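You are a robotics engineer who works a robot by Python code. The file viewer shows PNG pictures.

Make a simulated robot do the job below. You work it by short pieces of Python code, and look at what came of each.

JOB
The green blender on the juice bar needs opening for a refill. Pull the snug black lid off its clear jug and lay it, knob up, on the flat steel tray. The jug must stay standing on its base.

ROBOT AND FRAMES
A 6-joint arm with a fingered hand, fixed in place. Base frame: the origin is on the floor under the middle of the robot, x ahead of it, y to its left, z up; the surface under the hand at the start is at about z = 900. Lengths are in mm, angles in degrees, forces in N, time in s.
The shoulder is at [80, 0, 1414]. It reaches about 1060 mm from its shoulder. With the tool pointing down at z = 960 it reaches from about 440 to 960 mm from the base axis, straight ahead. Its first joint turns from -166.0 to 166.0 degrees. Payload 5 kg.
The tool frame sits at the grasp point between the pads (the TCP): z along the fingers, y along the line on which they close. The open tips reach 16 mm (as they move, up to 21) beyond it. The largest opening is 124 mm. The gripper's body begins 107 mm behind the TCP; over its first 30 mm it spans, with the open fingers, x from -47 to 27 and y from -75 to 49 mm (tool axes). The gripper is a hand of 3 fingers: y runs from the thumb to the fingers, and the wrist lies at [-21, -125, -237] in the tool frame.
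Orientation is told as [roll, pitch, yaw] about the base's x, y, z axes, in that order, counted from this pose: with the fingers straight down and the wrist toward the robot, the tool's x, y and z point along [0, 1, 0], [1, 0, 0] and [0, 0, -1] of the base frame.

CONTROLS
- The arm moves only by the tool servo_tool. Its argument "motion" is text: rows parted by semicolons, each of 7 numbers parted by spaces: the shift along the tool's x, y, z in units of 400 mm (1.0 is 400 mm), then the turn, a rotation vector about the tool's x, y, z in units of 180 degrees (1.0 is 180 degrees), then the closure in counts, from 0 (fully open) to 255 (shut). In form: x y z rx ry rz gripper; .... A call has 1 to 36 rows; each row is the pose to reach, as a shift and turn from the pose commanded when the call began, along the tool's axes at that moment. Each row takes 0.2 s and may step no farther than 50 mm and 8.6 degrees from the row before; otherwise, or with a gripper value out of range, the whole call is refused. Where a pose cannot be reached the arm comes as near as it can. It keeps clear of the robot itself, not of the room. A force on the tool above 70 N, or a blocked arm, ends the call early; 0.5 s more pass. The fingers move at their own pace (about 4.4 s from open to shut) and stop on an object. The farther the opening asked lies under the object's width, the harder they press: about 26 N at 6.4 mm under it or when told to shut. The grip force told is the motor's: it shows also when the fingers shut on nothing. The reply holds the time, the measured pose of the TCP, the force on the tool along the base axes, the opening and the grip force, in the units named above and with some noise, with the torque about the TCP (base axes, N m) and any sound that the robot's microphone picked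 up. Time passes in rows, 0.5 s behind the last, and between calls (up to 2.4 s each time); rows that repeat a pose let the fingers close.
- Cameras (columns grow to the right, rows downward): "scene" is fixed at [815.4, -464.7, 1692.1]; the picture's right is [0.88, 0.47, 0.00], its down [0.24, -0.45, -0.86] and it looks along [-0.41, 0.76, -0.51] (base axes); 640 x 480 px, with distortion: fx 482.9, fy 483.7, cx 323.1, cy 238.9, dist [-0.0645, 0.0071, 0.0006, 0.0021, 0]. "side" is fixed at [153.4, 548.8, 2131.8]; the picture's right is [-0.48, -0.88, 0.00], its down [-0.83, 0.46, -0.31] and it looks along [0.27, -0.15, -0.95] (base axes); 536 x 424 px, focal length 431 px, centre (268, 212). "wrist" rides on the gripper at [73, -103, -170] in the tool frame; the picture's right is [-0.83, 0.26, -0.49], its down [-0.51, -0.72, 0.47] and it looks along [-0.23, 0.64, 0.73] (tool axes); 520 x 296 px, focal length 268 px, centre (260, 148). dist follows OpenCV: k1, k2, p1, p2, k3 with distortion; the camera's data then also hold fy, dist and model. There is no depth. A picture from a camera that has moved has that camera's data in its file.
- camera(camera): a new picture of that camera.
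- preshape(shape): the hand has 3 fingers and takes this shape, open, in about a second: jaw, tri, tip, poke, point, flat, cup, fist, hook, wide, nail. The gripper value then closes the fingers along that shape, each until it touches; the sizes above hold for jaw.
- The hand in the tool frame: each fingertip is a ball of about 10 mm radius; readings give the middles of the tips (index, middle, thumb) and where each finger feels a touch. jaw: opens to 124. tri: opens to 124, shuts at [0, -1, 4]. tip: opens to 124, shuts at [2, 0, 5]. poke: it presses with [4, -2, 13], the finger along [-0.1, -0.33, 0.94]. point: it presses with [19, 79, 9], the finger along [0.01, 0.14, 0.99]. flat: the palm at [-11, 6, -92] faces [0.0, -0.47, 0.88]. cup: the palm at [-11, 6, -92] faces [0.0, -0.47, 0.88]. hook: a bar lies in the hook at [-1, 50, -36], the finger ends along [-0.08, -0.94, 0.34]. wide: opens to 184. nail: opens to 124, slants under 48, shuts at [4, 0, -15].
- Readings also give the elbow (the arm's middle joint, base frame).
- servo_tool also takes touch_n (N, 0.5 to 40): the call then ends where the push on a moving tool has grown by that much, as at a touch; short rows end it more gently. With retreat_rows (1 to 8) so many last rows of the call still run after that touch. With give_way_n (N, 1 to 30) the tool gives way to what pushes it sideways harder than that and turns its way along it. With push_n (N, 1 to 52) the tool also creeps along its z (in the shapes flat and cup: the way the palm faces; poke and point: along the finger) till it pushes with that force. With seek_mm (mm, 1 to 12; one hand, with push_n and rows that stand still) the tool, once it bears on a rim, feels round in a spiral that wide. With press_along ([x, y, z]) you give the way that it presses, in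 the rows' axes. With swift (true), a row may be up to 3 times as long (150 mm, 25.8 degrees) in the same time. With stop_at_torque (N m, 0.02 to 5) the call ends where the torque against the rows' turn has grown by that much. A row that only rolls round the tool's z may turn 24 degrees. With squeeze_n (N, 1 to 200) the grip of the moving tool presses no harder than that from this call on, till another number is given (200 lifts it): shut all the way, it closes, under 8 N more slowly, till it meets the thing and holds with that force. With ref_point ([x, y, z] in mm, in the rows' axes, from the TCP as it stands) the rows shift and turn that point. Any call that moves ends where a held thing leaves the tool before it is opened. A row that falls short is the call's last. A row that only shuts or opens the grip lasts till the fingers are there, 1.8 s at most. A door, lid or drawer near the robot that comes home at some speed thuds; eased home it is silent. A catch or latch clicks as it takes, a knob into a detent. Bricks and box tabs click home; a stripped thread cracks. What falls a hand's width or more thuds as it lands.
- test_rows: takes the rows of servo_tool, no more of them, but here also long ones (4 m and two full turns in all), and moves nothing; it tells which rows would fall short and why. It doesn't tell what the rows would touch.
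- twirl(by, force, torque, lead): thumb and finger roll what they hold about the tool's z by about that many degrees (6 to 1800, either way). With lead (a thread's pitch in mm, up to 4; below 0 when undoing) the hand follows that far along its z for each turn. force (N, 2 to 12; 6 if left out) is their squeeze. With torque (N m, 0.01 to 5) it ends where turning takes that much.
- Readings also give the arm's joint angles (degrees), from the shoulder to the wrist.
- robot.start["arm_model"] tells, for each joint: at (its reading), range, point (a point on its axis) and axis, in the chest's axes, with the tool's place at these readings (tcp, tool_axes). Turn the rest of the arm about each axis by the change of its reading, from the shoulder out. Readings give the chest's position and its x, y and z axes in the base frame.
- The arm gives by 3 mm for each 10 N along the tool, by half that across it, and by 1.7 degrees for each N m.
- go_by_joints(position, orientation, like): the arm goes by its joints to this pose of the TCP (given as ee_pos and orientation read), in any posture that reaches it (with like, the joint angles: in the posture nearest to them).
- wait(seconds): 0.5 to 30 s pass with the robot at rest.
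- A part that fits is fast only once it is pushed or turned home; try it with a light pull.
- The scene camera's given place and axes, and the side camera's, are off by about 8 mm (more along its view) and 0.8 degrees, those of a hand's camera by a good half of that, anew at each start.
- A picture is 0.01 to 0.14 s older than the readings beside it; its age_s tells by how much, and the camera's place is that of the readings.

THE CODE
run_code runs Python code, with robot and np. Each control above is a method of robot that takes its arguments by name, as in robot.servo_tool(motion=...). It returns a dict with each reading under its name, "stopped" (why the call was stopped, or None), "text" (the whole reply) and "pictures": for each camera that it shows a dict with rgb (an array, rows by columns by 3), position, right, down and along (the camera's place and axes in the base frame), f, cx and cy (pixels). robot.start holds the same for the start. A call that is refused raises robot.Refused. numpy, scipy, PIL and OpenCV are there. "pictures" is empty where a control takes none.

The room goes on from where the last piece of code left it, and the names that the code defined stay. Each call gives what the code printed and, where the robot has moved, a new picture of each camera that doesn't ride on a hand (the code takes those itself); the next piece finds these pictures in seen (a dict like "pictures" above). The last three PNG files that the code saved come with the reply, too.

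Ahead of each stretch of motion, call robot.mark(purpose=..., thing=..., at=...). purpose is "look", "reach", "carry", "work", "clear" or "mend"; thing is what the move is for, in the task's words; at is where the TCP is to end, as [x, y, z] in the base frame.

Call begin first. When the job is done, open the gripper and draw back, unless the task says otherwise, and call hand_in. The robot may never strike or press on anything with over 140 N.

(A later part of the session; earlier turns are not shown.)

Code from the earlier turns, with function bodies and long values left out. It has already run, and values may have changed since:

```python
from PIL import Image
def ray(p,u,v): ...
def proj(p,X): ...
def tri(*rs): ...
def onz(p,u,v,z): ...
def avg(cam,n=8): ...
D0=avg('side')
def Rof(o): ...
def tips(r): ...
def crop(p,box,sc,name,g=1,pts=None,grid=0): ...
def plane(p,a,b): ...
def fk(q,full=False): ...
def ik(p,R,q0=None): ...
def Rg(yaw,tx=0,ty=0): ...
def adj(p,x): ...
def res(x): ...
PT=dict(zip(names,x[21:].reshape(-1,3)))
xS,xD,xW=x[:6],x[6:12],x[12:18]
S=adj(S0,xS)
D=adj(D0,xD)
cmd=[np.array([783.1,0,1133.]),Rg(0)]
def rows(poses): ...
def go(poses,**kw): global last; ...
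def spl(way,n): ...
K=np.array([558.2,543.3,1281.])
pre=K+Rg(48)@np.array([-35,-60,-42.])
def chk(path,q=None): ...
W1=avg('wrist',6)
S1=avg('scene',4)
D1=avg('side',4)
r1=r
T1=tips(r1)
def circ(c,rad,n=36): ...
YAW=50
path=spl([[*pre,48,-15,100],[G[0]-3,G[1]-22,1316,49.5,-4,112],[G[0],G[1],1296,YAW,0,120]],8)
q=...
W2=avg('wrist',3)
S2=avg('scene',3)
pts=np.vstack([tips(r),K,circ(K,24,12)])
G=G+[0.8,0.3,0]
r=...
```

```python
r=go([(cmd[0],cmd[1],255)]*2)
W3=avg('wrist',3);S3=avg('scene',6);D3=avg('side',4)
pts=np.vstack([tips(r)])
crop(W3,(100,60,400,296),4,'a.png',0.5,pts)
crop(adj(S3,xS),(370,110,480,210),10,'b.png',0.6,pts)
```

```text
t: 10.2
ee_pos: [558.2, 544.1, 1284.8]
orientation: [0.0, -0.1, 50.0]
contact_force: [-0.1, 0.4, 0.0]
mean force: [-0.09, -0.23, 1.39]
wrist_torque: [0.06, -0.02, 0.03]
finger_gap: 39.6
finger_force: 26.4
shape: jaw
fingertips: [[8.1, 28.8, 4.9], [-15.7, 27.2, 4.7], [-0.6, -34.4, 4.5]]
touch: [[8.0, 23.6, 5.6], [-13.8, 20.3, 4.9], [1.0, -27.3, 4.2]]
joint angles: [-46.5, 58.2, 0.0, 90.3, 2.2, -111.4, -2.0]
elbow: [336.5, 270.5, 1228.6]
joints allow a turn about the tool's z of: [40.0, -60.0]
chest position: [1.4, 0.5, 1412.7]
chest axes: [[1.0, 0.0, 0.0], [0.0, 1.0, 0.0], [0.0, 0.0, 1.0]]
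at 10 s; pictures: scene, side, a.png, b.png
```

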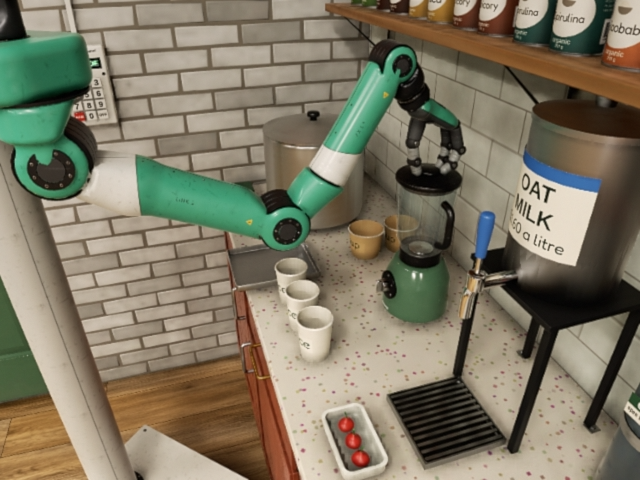

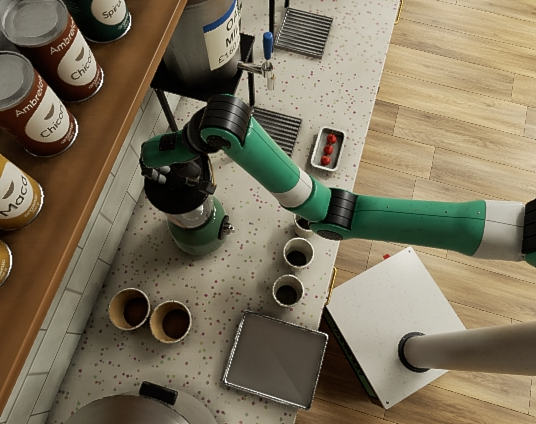

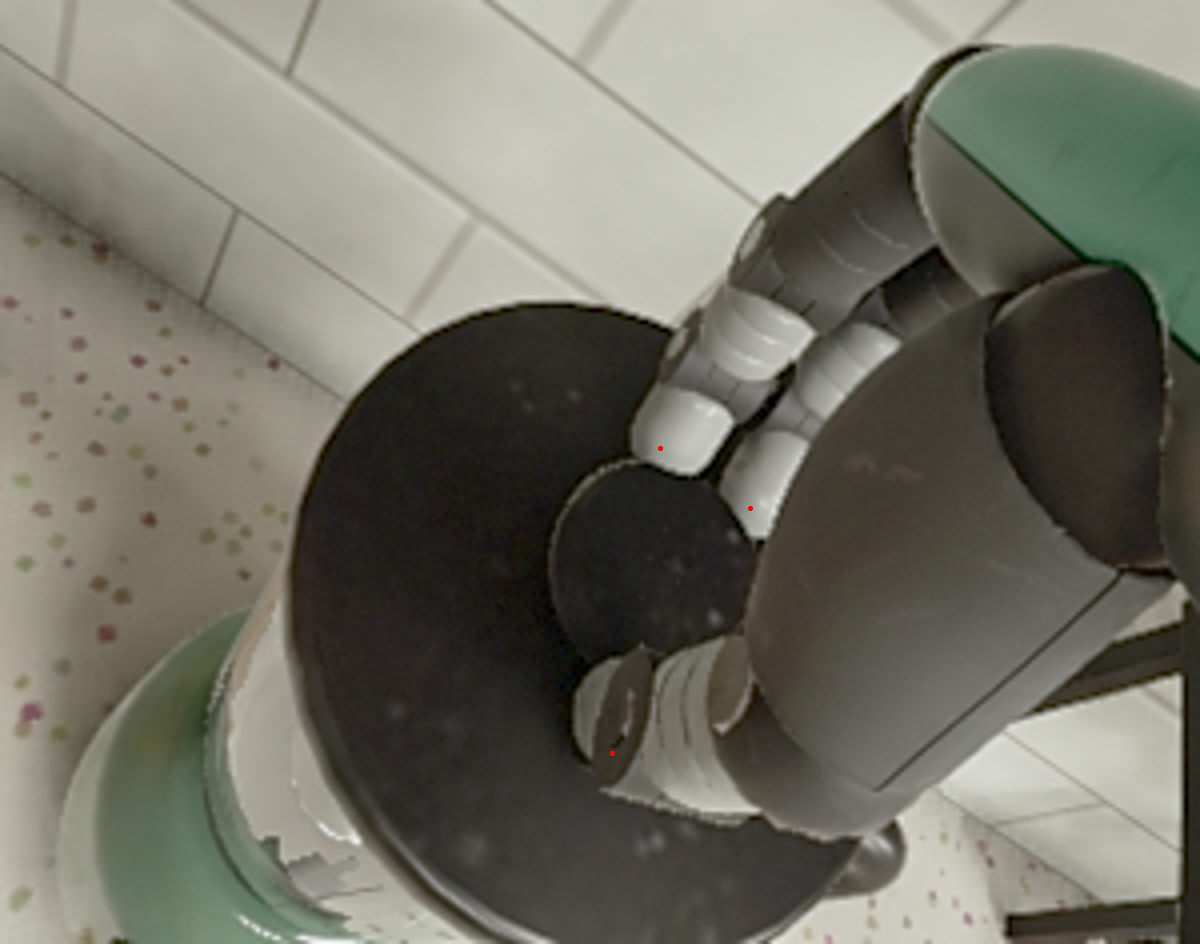

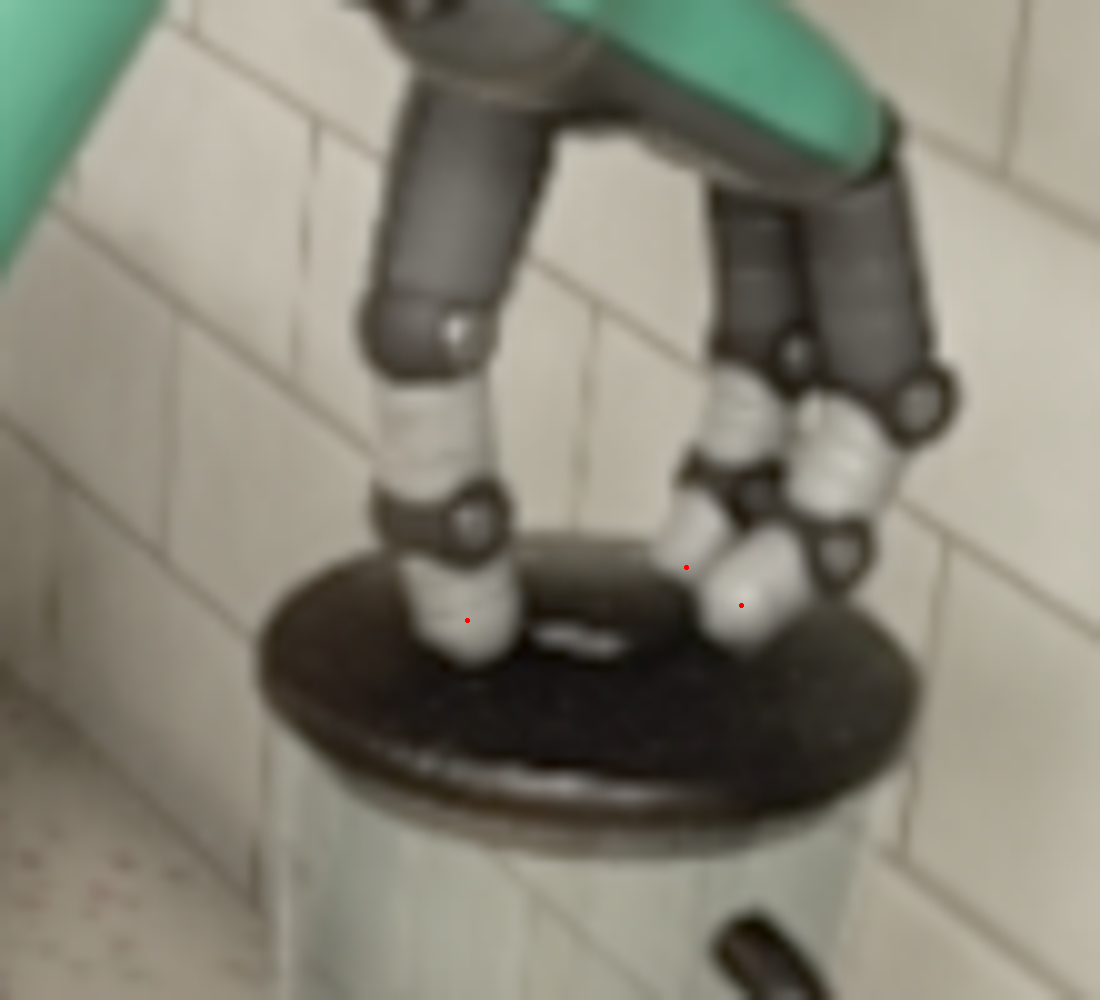

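```python
p0=cmd[0].copy();Rc=cmd[1].copy()
robot.mark(purpose='work',thing='black lid of the blender',at=[558,544,1318])
r=go([(p0+[0,0,dz],Rc,255) for dz in [1.5,3,4.5,6,7.5,9,10.5]])
W4=avg('wrist',3);S4=avg('scene',6);D4=avg('side',4)
def pair(a,b,box,sc,name,g=0.6):
    x0,y0,x1,y1=box
    im=np.hstack([a['rgb'][y0:y1,x0:x1],b['rgb'][y0:y1,x0:x1]]).astype(float)
    im=Image.fromarray(((im/255)**g*255).astype(np.uint8));im.resize((im.width*sc,im.height*sc),Image.BICUBIC).save(name)
pair(S3,S4,(370,140,475,330),6,'a.png')
crop(W4,(100,60,400,296),4,'b.png',0.5)
```

```text
t: 11.8
ee_pos: [558.1, 545.8, 1295.3]
orientation: [-0.1, -0.2, 49.9]
contact_force: [-1.0, -0.2, -0.9]
wrist_torque: [-0.02, -0.02, 0.02]
finger_gap: 39.3
finger_force: 26.2
shape: jaw
fingertips: [[8.1, 28.8, 4.9], [-15.7, 27.2, 4.7], [-0.6, -34.4, 4.5]]
touch: [[7.8, 23.3, 4.8], [-13.9, 20.2, 5.5], [1.3, -27.2, 4.5]]
joint angles: [-46.5, 59.4, 0.0, 89.7, 2.2, -112.0, -2.0]
elbow: [341.7, 271.0, 1235.2]
joints allow a turn about the tool's z of: [30.0, -60.0]
chest position: [1.4, 0.5, 1412.7]
chest axes: [[1.0, 0.0, 0.0], [0.0, 1.0, -0.0001], [0.0, 0.0001, 1.0]]
at 12 s; pictures: scene, side, a.png, b.png
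```

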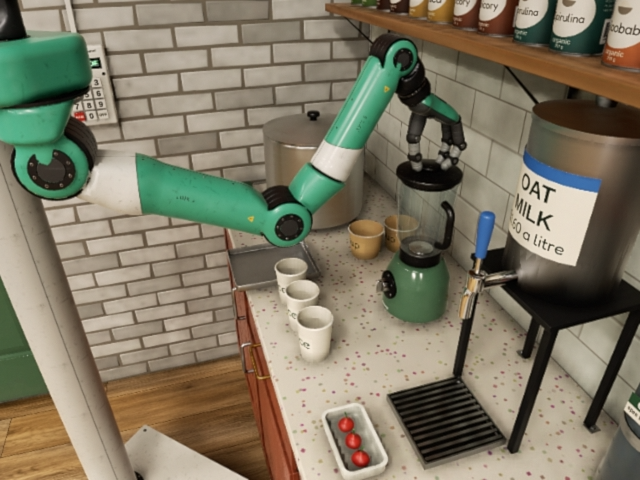

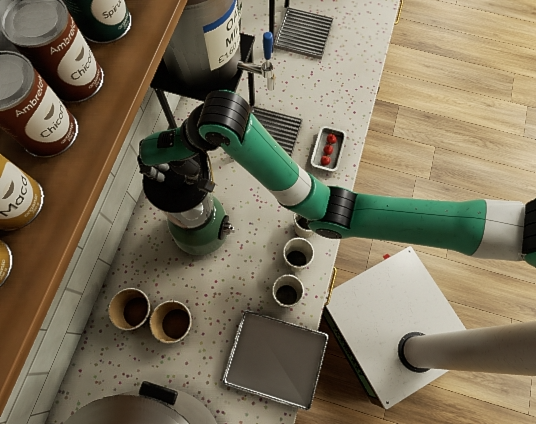

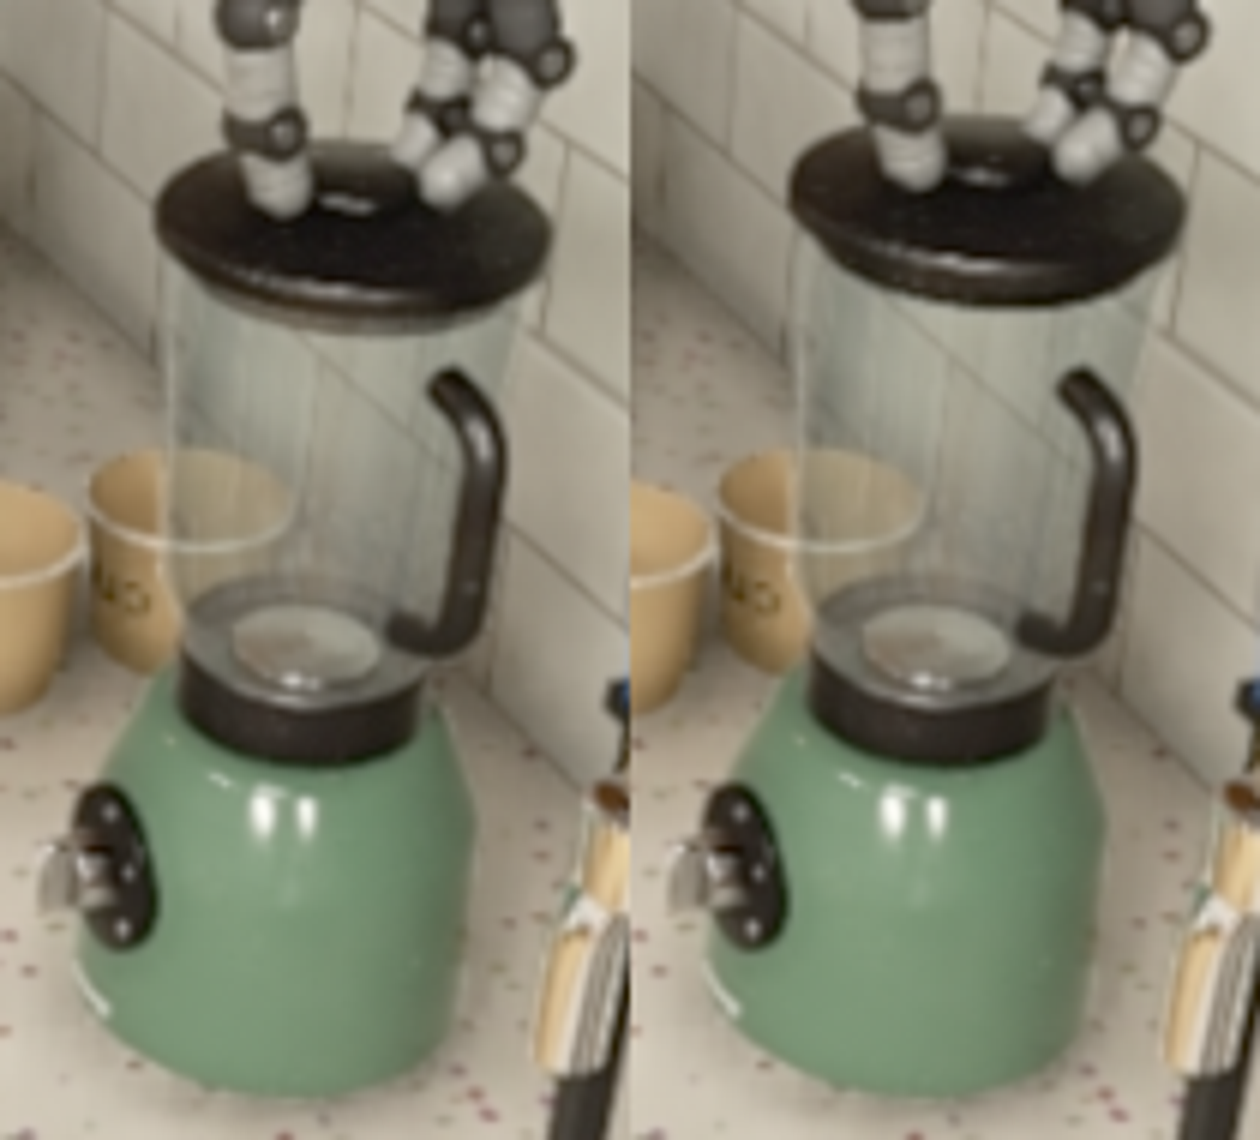

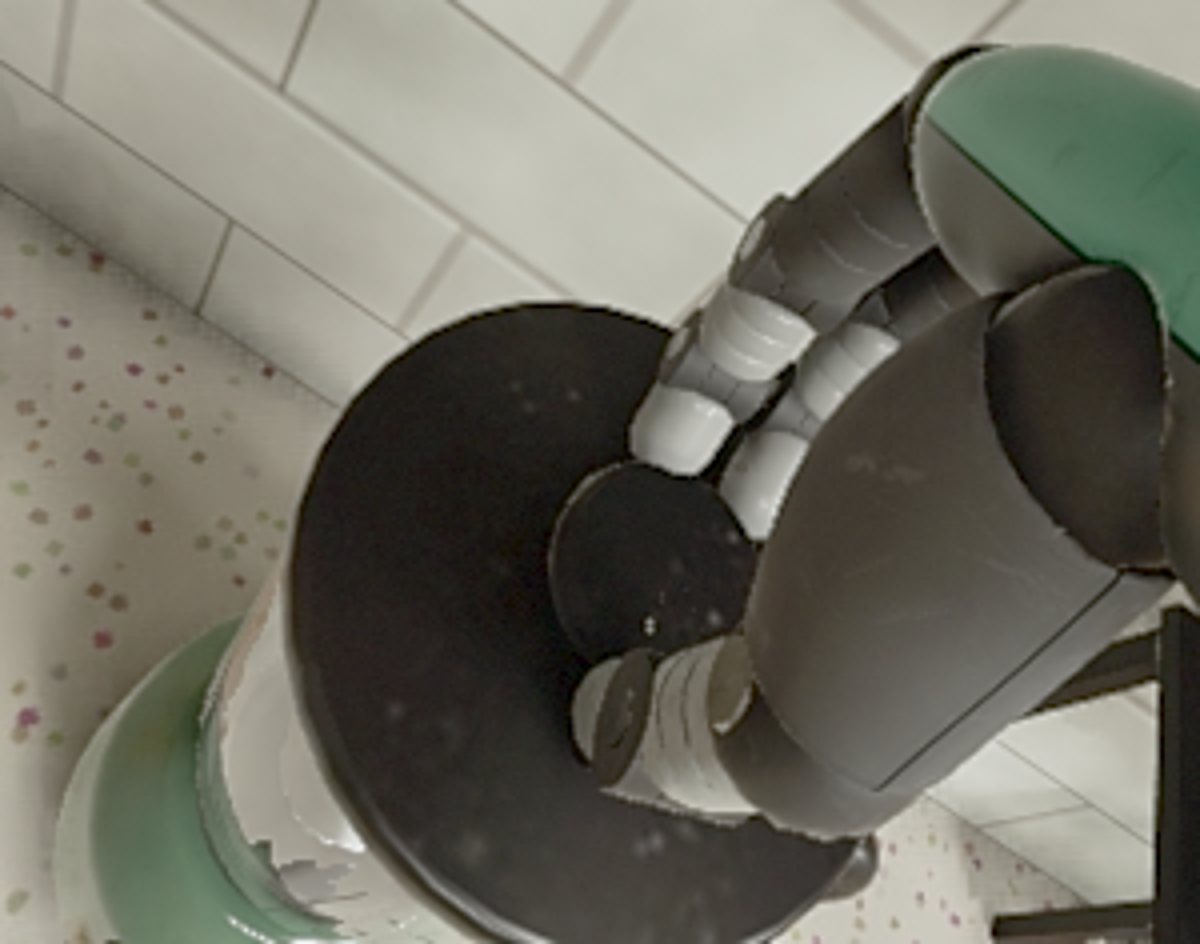

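```python
print('pot edge',onz(D,140,392,1180),onz(D,215,420,1180),'handle',onz(D,158,388,1140),onz(S,330,157,1140))
PL=np.array([134,531,968.])
up=[(p0+[0,0,dz],Rc,255) for dz in (17,26,33)]
car=spl([[p0[0],p0[1],p0[2]+33,YAW,0,255],[492,592,1320,56,-2,255],[390,610,1280,64,-4,255],[255,580,1150,75,-3,255],[155,540,1030,84,0,255],[*PL,86,0,255]],22)
path=up+car
q=r['joint angles']
for p,R,g in path:
    q,c=ik(p,R,q);L=p+np.vstack([circ([0,-2,39],66),circ([0,-2,27],73)])@R.T
    def cl(c,rad,top):
        d=np.linalg.norm(L[:,:2]-np.array(c)[:2],axis=1)-rad;return np.hypot(np.maximum(d,0),np.maximum(L[:,2]-top,0)).min().round()
    JP=fk(q,True)[2]
    print(p.round(),q,'jug',cl(K,72,1259),'cup',cl(PT['cup'],44,1003),'bowl',cl(PT['b1'],58,984),'elbow',JP[3].round(),'wrist n',(JP[5,:2].sum()*.7071).round())
print(robot.test_rows(motion=rows(path+[(PL-[0,0,35],Rg(86),255)]))['text'])
```

```text
pot edge [ 210.   806.2 1180. ] [  89.7  694.6 1180. ] handle [ 201.4  780.1 1140. ] [ 166.  832. 1140.]
[ 558.  544. 1300.] [ -46.4   60.     0.    89.4    2.2 -112.4   -2.1] jug 2.0 cup 332.0 bowl 319.0 elbow [ 341.  275. 1241.] wrist n 657.0
[ 558.  544. 1309.] [ -46.4   61.    -0.    89.     2.3 -112.9   -2. ] jug 11.0 cup 339.0 bowl 327.0 elbow [ 343.  277. 1248.] wrist n 657.0
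[ 558.  544. 1316.] [ -46.4   61.8   -0.    88.6    2.3 -113.4   -2. ] jug 18.0 cup 344.0 bowl 333.0 elbow [ 345.  278. 1253.] wrist n 657.0
[ 551.  551. 1318.] [ -47.2   61.9   -0.    88.7    2.3 -113.4   -1.9] jug 19.0 cup 343.0 bowl 329.0 elbow [ 341.  282. 1254.] wrist n 656.0
[ 539.  561. 1319.] [ -48.4   61.8   -0.    89.1    2.3 -113.3   -1.8] jug 20.0 cup 340.0 bowl 324.0 elbow [ 335.  287. 1253.] wrist n 653.0
[ 524.  573. 1321.] [ -50.    61.7    0.    89.6    2.2 -113.2   -1.7] jug 21.0 cup 337.0 bowl 318.0 elbow [ 327.  294. 1252.] wrist n 650.0
[ 504.  586. 1321.] [ -51.8   61.3    0.    90.5    2.1 -113.1   -1.6] jug 21.0 cup 331.0 bowl 311.0 elbow [ 317.  301. 1250.] wrist n 644.0
[ 480.  597. 1318.] [ -53.9   60.2    0.    92.2    2.1 -113.2   -1.6] jug 18.0 cup 322.0 bowl 302.0 elbow [ 304.  307. 1242.] wrist n 635.0
[ 452.  605. 1310.] [ -56.1   58.3   -0.    95.1    2.2 -113.5   -1.5] jug 11.0 cup 307.0 bowl 290.0 elbow [ 288.  310. 1230.] wrist n 620.0
[ 421.  609. 1298.] [ -58.3   55.6    0.    98.7    2.3 -113.8   -1.6] jug 14.0 cup 287.0 bowl 276.0 elbow [ 272.  310. 1212.] wrist n 602.0
[ 390.  610. 1280.] [ -60.6   52.2   -0.   102.7    2.5 -114.    -1.6] jug 36.0 cup 262.0 bowl 258.0 elbow [ 253.  307. 1191.] wrist n 581.0
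[ 360.  608. 1258.] [ -62.7   48.5   -0.   106.5    2.6 -113.8   -1.7] jug 64.0 cup 235.0 bowl 237.0 elbow [ 235.  300. 1169.] wrist n 560.0
[ 333.  604. 1233.] [ -64.6   44.5    0.   110.     2.8 -113.2   -1.8] jug 89.0 cup 206.0 bowl 214.0 elbow [ 217.  288. 1146.] wrist n 540.0
[ 307.  598. 1206.] [ -66.4   40.3    0.   113.1    3.  -112.3   -2.1] jug 112.0 cup 176.0 bowl 188.0 elbow [ 199.  274. 1123.] wrist n 521.0
[ 281.  590. 1179.] [ -68.1   36.    -0.   115.8    3.2 -111.2   -2.3] jug 136.0 cup 146.0 bowl 161.0 elbow [ 183.  256. 1102.] wrist n 502.0
[ 256.  581. 1151.] [ -70.    31.9   -0.   118.2    3.4 -110.1   -2.6] jug 159.0 cup 118.0 bowl 138.0 elbow [ 166.  238. 1083.] wrist n 483.0
[ 231.  571. 1126.] [ -71.9   28.     0.   120.1    3.5 -109.    -2.9] jug 183.0 cup 93.0 bowl 124.0 elbow [ 151.  218. 1066.] wrist n 465.0
[ 207.  561. 1101.] [ -73.9   24.4   -0.   121.6    3.5 -107.6   -3.1] jug 207.0 cup 72.0 bowl 119.0 elbow [ 137.  199. 1053.] wrist n 447.0
[ 186.  553. 1077.] [ -75.8   21.     0.   122.5    3.5 -105.8   -3.3] jug 228.0 cup 56.0 bowl 122.0 elbow [ 125.  180. 1041.] wrist n 431.0
[ 169.  546. 1054.] [ -77.3   17.8    0.   122.9    3.4 -103.5   -3.5] jug 245.0 cup 47.0 bowl 126.0 elbow [ 116.  161. 1031.] wrist n 419.0
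[ 156.  540. 1031.] [ -78.6   14.9    0.   122.8    3.3 -100.8   -3.7] jug 258.0 cup 44.0 bowl 133.0 elbow [ 109.  142. 1023.] wrist n 408.0
[ 147.  537. 1010.] [-79.4  12.4   0.  122.2   3.3 -97.8  -3.9] jug 267.0 cup 47.0 bowl 141.0 elbow [ 103.  126. 1017.] wrist n 401.0
[141. 534. 992.] [-80.   10.4  -0.  121.5   3.2 -95.1  -4. ] jug 273.0 cup 50.0 bowl 147.0 elbow [ 100.  112. 1013.] wrist n 396.0
[137. 532. 977.] [-80.4   8.9  -0.  120.8   3.2 -92.8  -4.1] jug 277.0 cup 52.0 bowl 151.0 elbow [  97.  102. 1010.] wrist n 392.0
[134. 531. 968.] [-80.7   8.   -0.  120.3   3.2 -91.4  -4.2] jug 280.0 cup 53.0 bowl 154.0 elbow [  96.   96. 1009.] wrist n 390.0
every row is in reach
fingertips at the last pose, as now bent (base frame): [[126.0, 560.0, 930.0], [150.0, 557.0, 930.0], [130.0, 496.0, 931.0]]
at 12 s; pictures: scene, side
```

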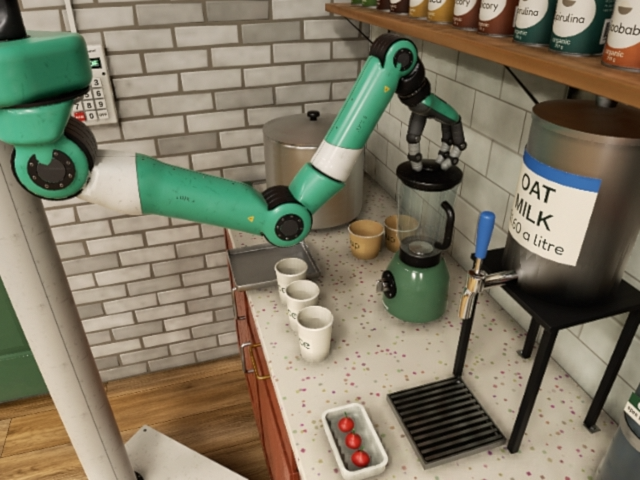

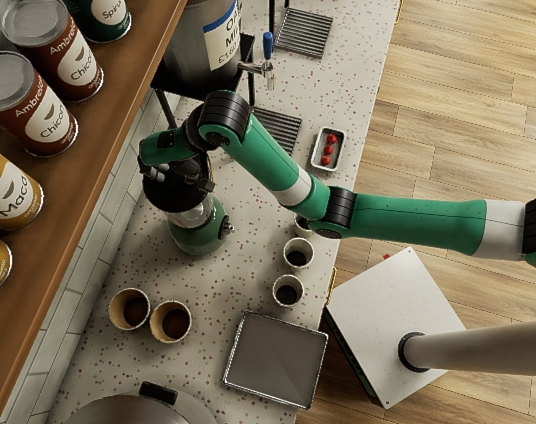

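```python
up=[(p0+[0,0,dz],Rc,255) for dz in (17,27,36)]
car=spl([[p0[0],p0[1],p0[2]+36,YAW,0,255],[492,597,1329,56,-2.5,255],[385,622,1303,64,-6.5,255],[255,585,1165,75,-4,255],[155,540,1035,84,0,255],[*PL,86,0,255]],22)
path=up+car
q=r['joint angles'];mx=0;cj=[]
for p,R,g in path:
    q,c=ik(p,R,q);L=p+np.vstack([circ([0,-2,39],66),circ([0,-2,27],73)])@R.T;mx=min(mx,q[5]);cj.append(cl(K,72,1259))
t=robot.test_rows(motion=rows(path))['text'];print(mx,cj,t)
assert t.startswith('every row') and mx>-114.5
robot.mark(purpose='carry',thing='black lid, to the steel tray',at=[134,531,942])
r=go(path)
W5=avg('wrist',3);S5=avg('scene',4);D5=avg('side',4)
crop(W5,(0,0,520,296),2,'a.png',0.6)
crop(adj(S5,xS),(200,180,340,320),7,'b.png',0.7,tips(r))
crop(adj(D5,xD),(200,270,360,424),6,'c.png',0.7,tips(r))
```

```text
-113.6 [np.float64(2.0), np.float64(12.0), np.float64(21.0), np.float64(23.0), np.float64(25.0), np.float64(27.0), np.float64(28.0), np.float64(28.0), np.float64(25.0), np.float64(29.0), np.float64(49.0), np.float64(74.0), np.float64(98.0), np.float64(120.0), np.float64(141.0), np.float64(163.0), np.float64(186.0), np.float64(209.0), np.float64(230.0), np.float64(246.0), np.float64(259.0), np.float64(267.0), np.float64(273.0), np.float64(277.0), np.float64(280.0)] every row is in reach
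fingertips at the last pose, as now bent (base frame): [[126.0, 560.0, 965.0], [150.0, 557.0, 965.0], [130.0, 496.0, 966.0]]
t: 17.2
ee_pos: [132.5, 530.4, 969.7]
orientation: [0.3, -0.1, 86.0]
contact_force: [0.7, 0.6, -1.2]
wrist_torque: [0.02, 0.05, -0.01]
finger_gap: 39.2
finger_force: 25.7
shape: jaw
fingertips: [[8.1, 28.8, 4.9], [-16.7, 27.0, 4.2], [-0.1, -33.5, 3.1]]
touch: [[8.3, 22.8, 5.7], [-12.9, 21.1, 4.4], [1.2, -27.5, 4.3]]
joint angles: [-80.8, 8.0, 0.0, 120.6, 3.4, -91.6, -3.9]
elbow: [100.7, 95.5, 1007.7]
joints allow a turn about the tool's z of: [70.0, -70.0]
chest position: [1.3, 0.5, 1412.7]
chest axes: [[1.0, 0.0, 0.0], [0.0, 1.0, -0.0001], [0.0, 0.0001, 1.0]]
at 17 s; pictures: scene, side, a.png, b.png, c.png
```

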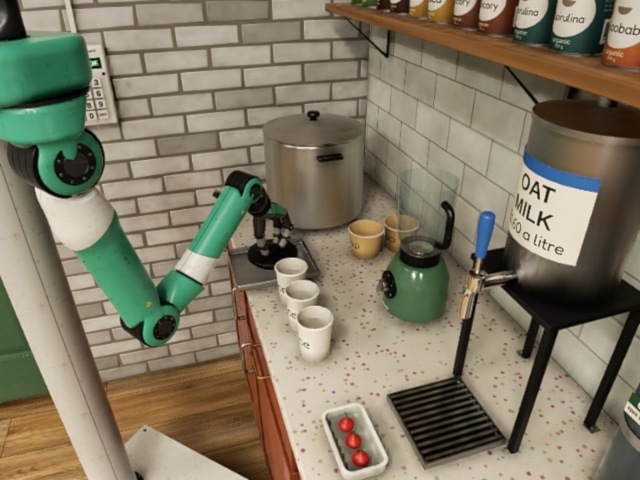

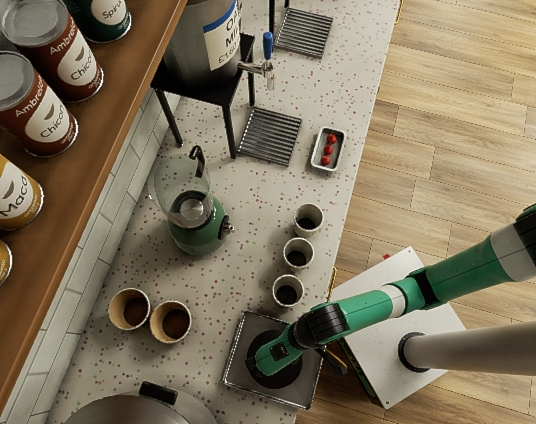

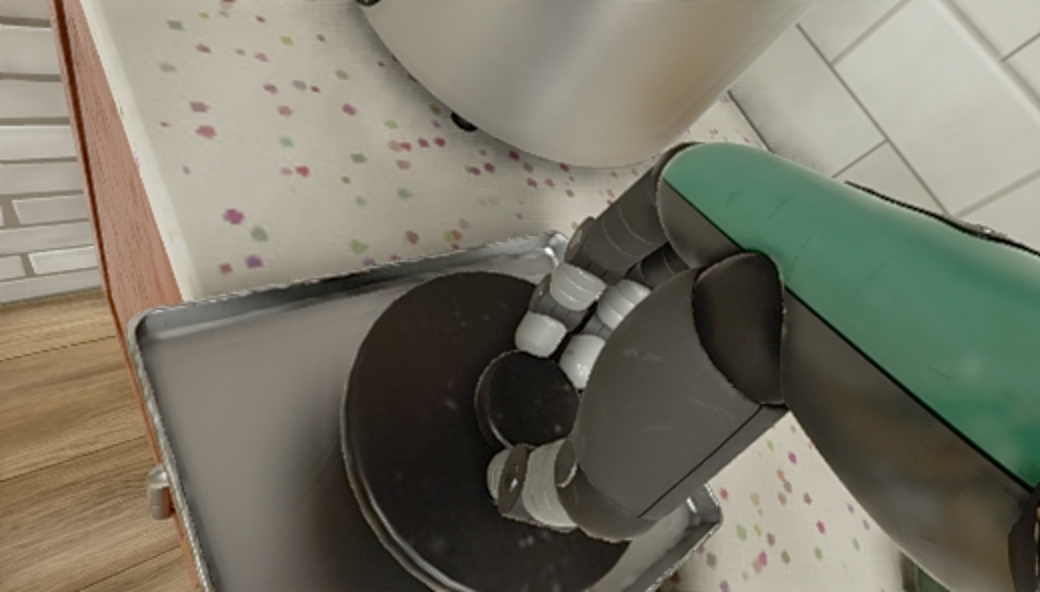

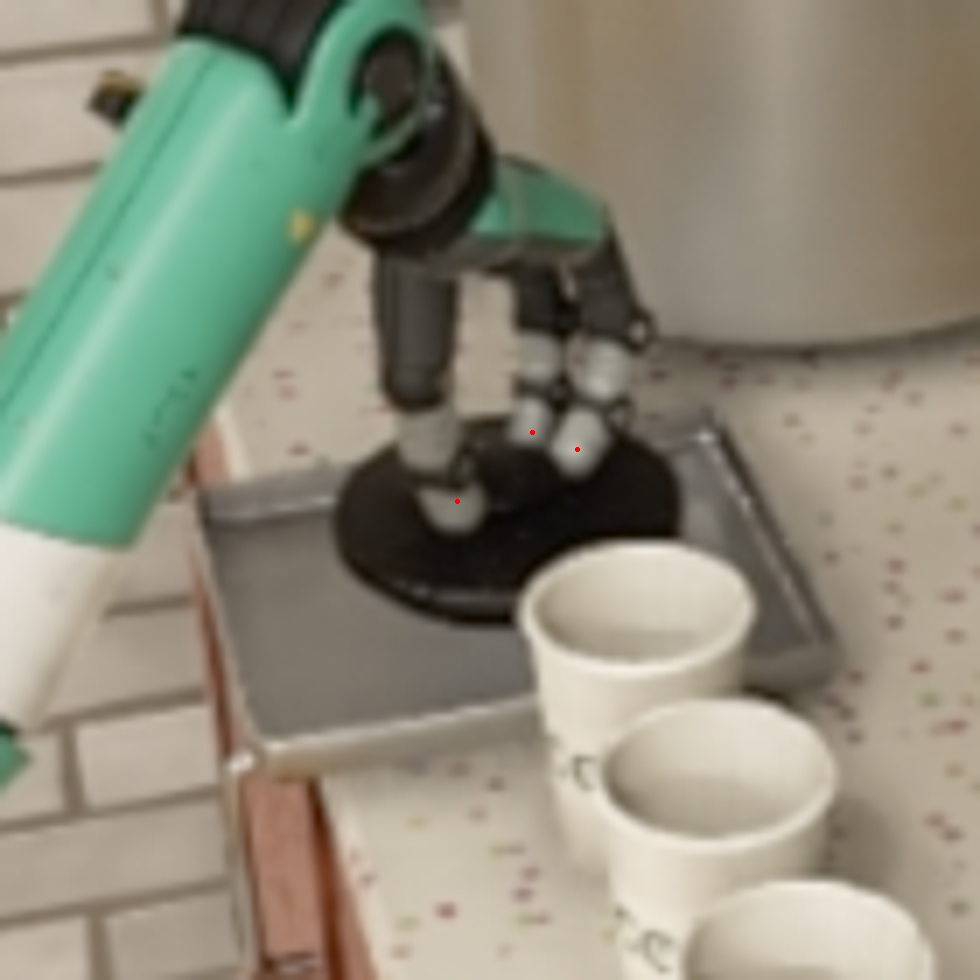

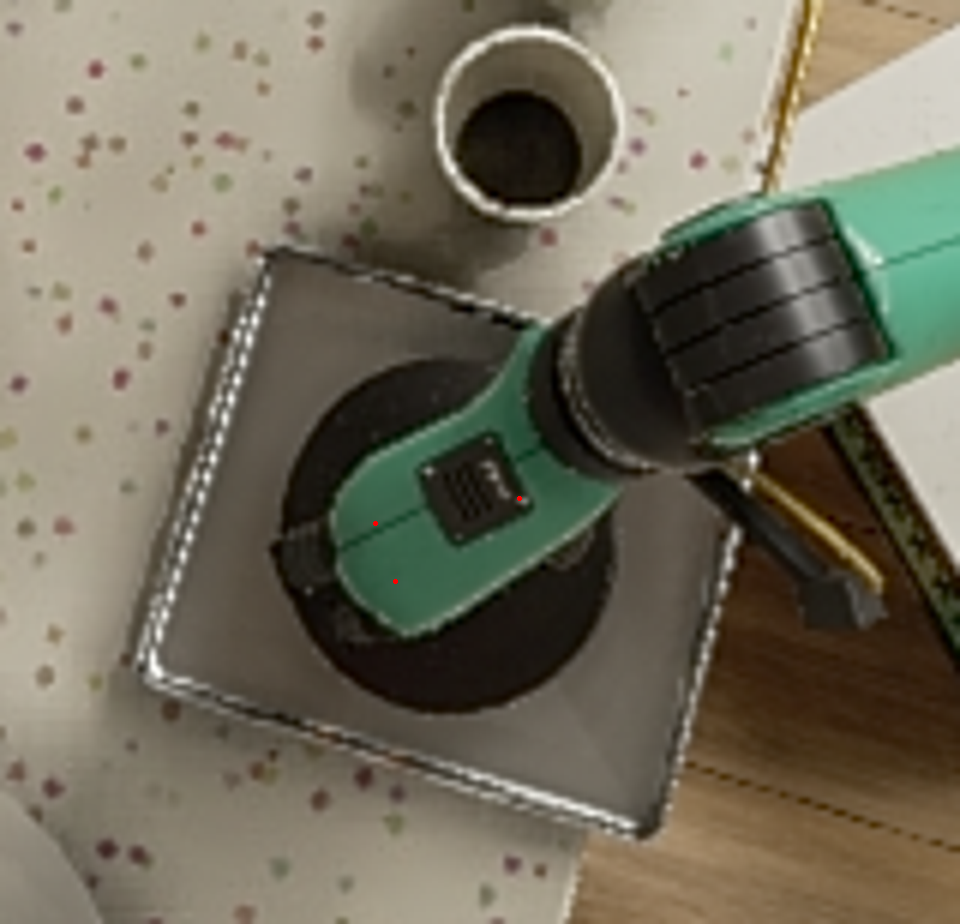

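```python
r=go([(np.array([PL[0],PL[1],z]),Rg(86),255) for z in [963,958,953,949,946,944,942,940,938,936,934,932]],touch_n=2.5)
W6=avg('wrist',3);S6=avg('scene',4)
crop(W6,(0,0,520,296),2,'a.png',0.6)
crop(adj(S6,xS),(200,180,340,320),7,'b.png',0.7)
```

```text
t: 19.4
ee_pos: [132.1, 530.5, 944.2]
orientation: [0.5, -0.2, 86.0]
contact_force: [-0.9, 0.3, 1.6]
wrist_torque: [0.05, 0.03, 0.01]
finger_gap: 39.2
finger_force: 26.0
shape: jaw
fingertips: [[8.1, 28.8, 4.9], [-16.7, 27.0, 4.2], [-0.1, -33.5, 3.1]]
touch: [[7.4, 24.0, 5.4], [-13.4, 21.4, 4.2], [0.6, -26.6, 3.8]]
joint angles: [-80.7, 6.2, 0.0, 118.5, 3.5, -87.6, -4.2]
elbow: [93.2, 82.8, 1008.2]
joints allow a turn about the tool's z of: [80.0, -80.0]
chest position: [1.4, 0.4, 1412.7]
chest axes: [[1.0, 0.0, 0.0], [0.0, 1.0, 0.0], [0.0, 0.0, 1.0]]
stopped in row 8: the force on the tool changed by as much as was asked; the commanded pose now lies on the row's line, as far along as the tool got
at 19 s; pictures: scene, side, a.png, b.png
```

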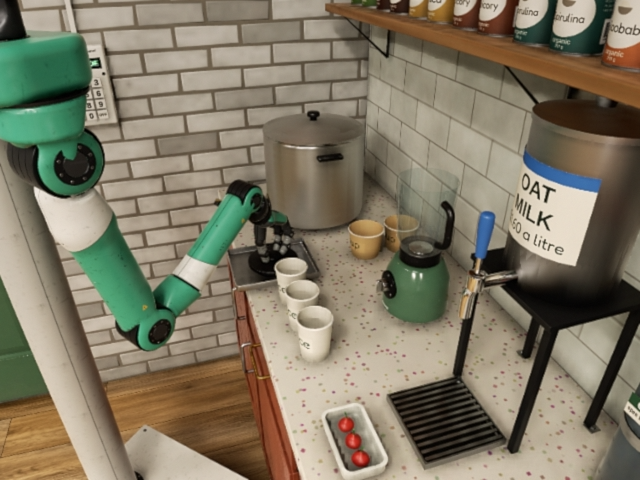

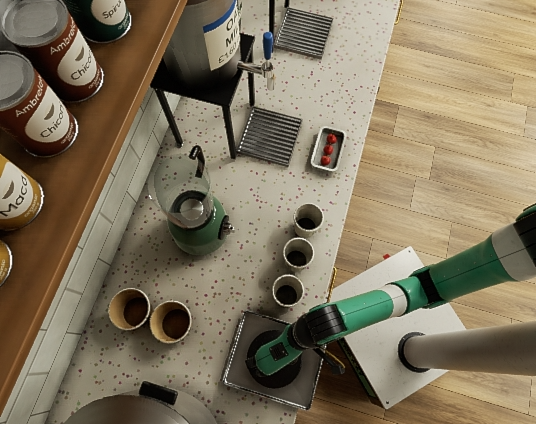

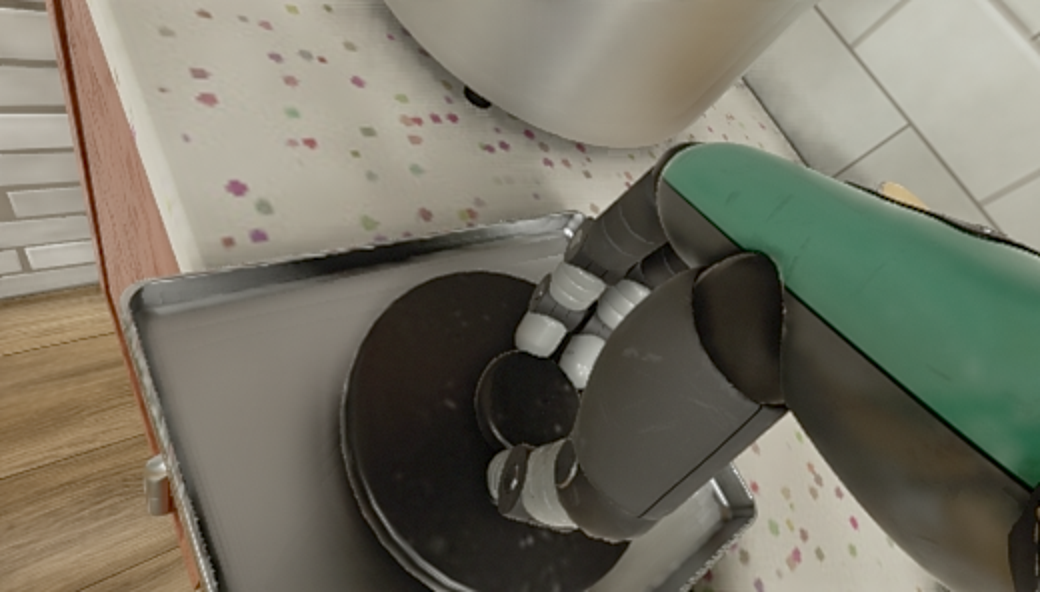

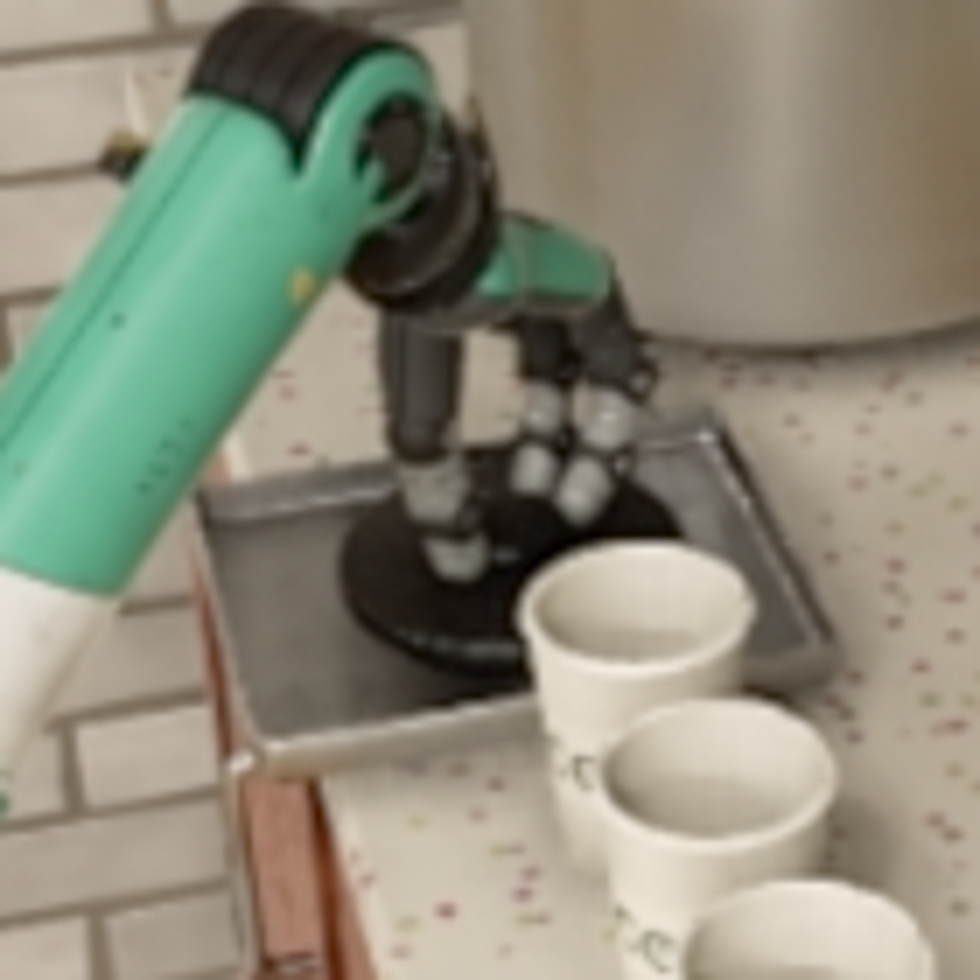

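```python
p1=cmd[0].copy();R1=cmd[1].copy()
E=p1+[-3,-25,135]
path=[(p1,R1,125)]+spl([[*p1,86,0,125],[*(p1+[0,-2,55]),86,-1.5,70],[*E,86,-6,0]],9)
t=robot.test_rows(motion=rows(path))['text'];print(t);assert t.startswith('every row')
robot.mark(purpose='clear',thing='black lid on the steel tray',at=[float(v) for v in E.round()])
r=go(path)
W7=avg('wrist',3);S7=avg('scene',6);D7=avg('side',6)
crop(W7,(0,0,520,296),2,'a.png',0.6)
pair(S3,S7,(215,150,500,370),3,'b.png',0.7)
pair(D0,D7,(100,120,360,424),3,'c.png',0.6)
```

```text
every row is in reach
fingertips at the last pose, as now bent (base frame): [[123.0, 536.0, 1078.0], [146.0, 533.0, 1079.0], [126.0, 473.0, 1074.0]]
t: 22.9
ee_pos: [128.7, 506.1, 1079.2]
orientation: [-0.5, -5.5, 86.0]
contact_force: [-0.5, 0.6, 0.3]
wrist_torque: [0.02, 0.0, 0.02]
finger_gap: 115.0
finger_force: 0.0
shape: jaw
fingertips: [[8.8, 70.9, 3.8], [-15.8, 71.1, 5.3], [-0.2, -71.7, 2.5]]
joint angles: [-80.9, 12.7, 0.0, 134.4, 3.1, -104.5, -3.3]
elbow: [99.2, 129.9, 1015.5]
joints allow a turn about the tool's z of: [50.0, -50.0]
chest position: [1.4, 0.5, 1412.7]
chest axes: [[1.0, 0.0, 0.0], [0.0, 1.0, 0.0], [0.0, 0.0, 1.0]]
at 30 s; pictures: scene, side, a.png, b.png, c.png
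```

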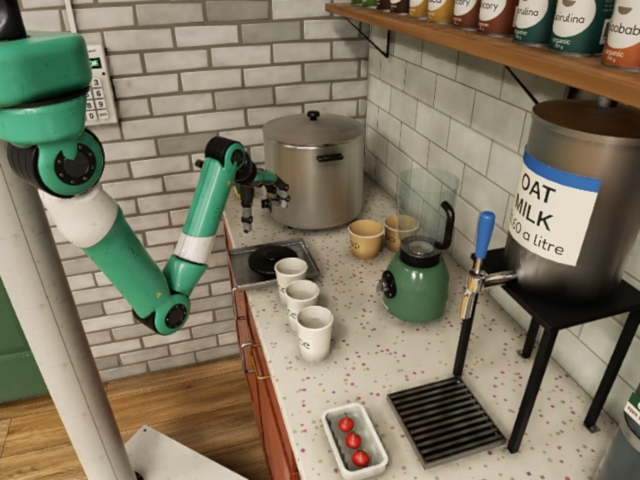

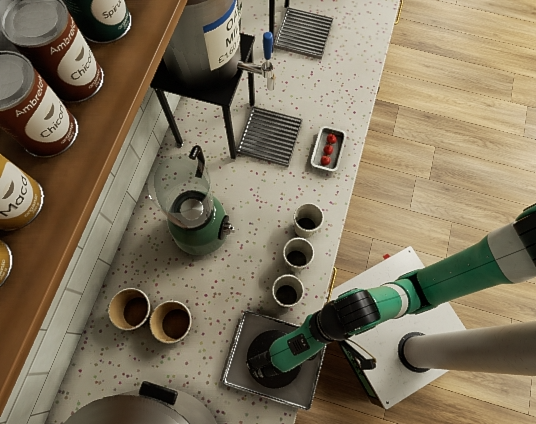

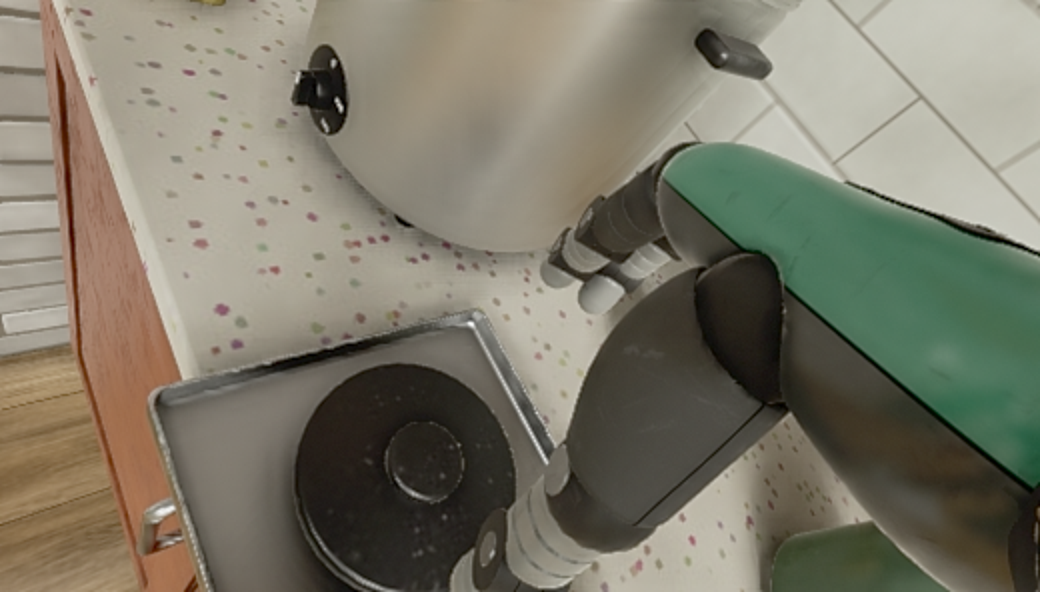

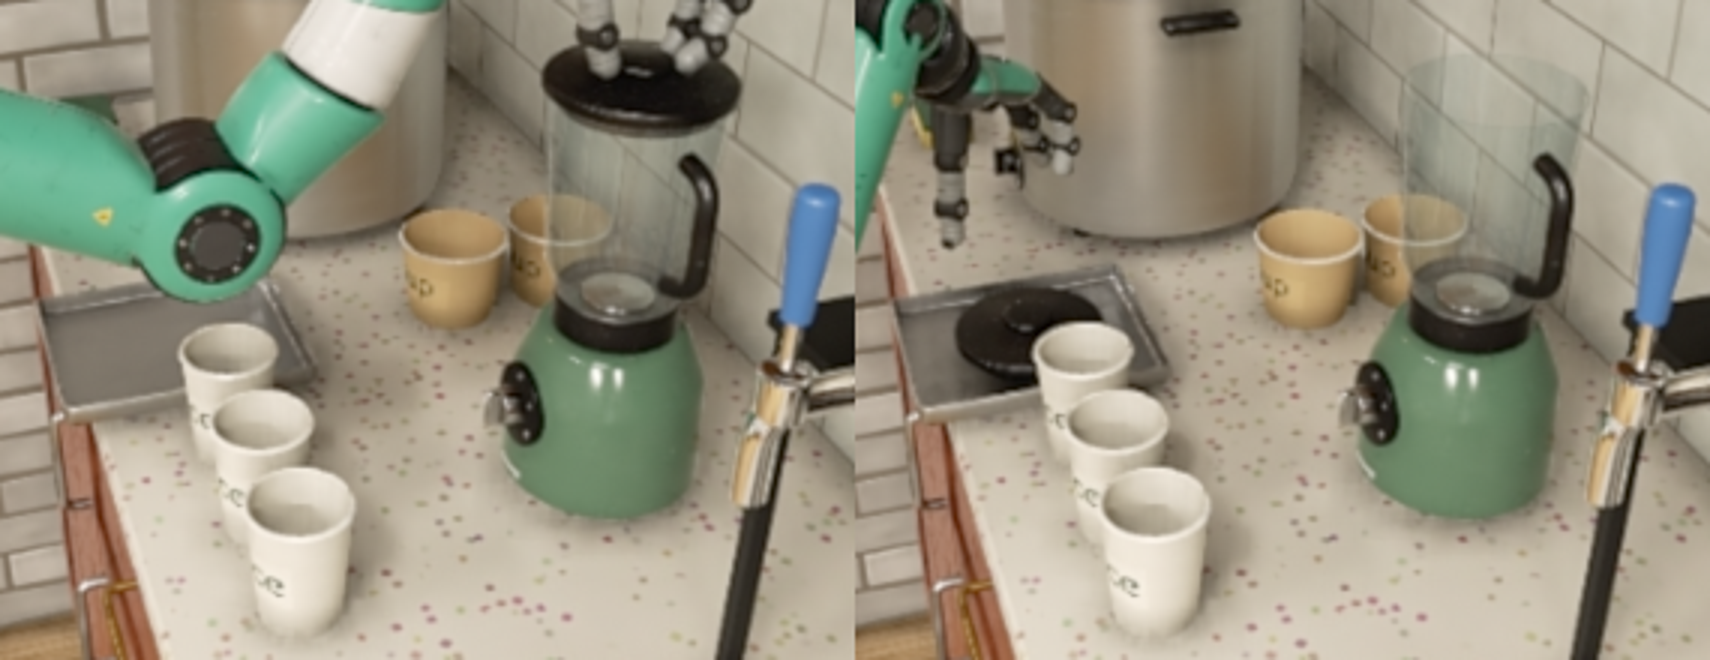

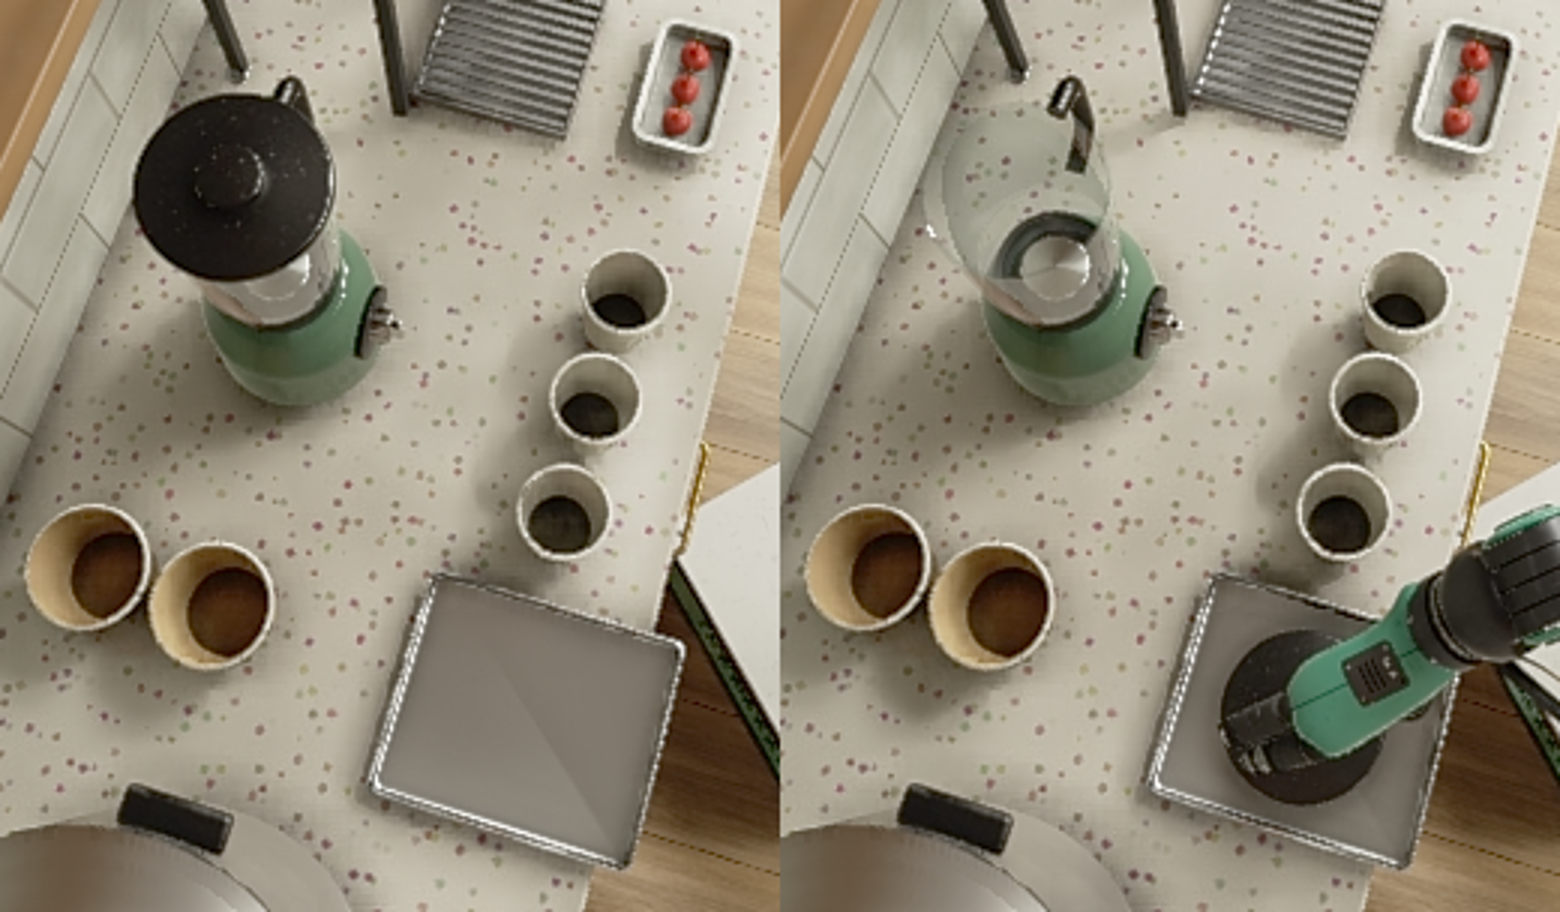

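Request:
hand_in()

```text
Handed in.
```

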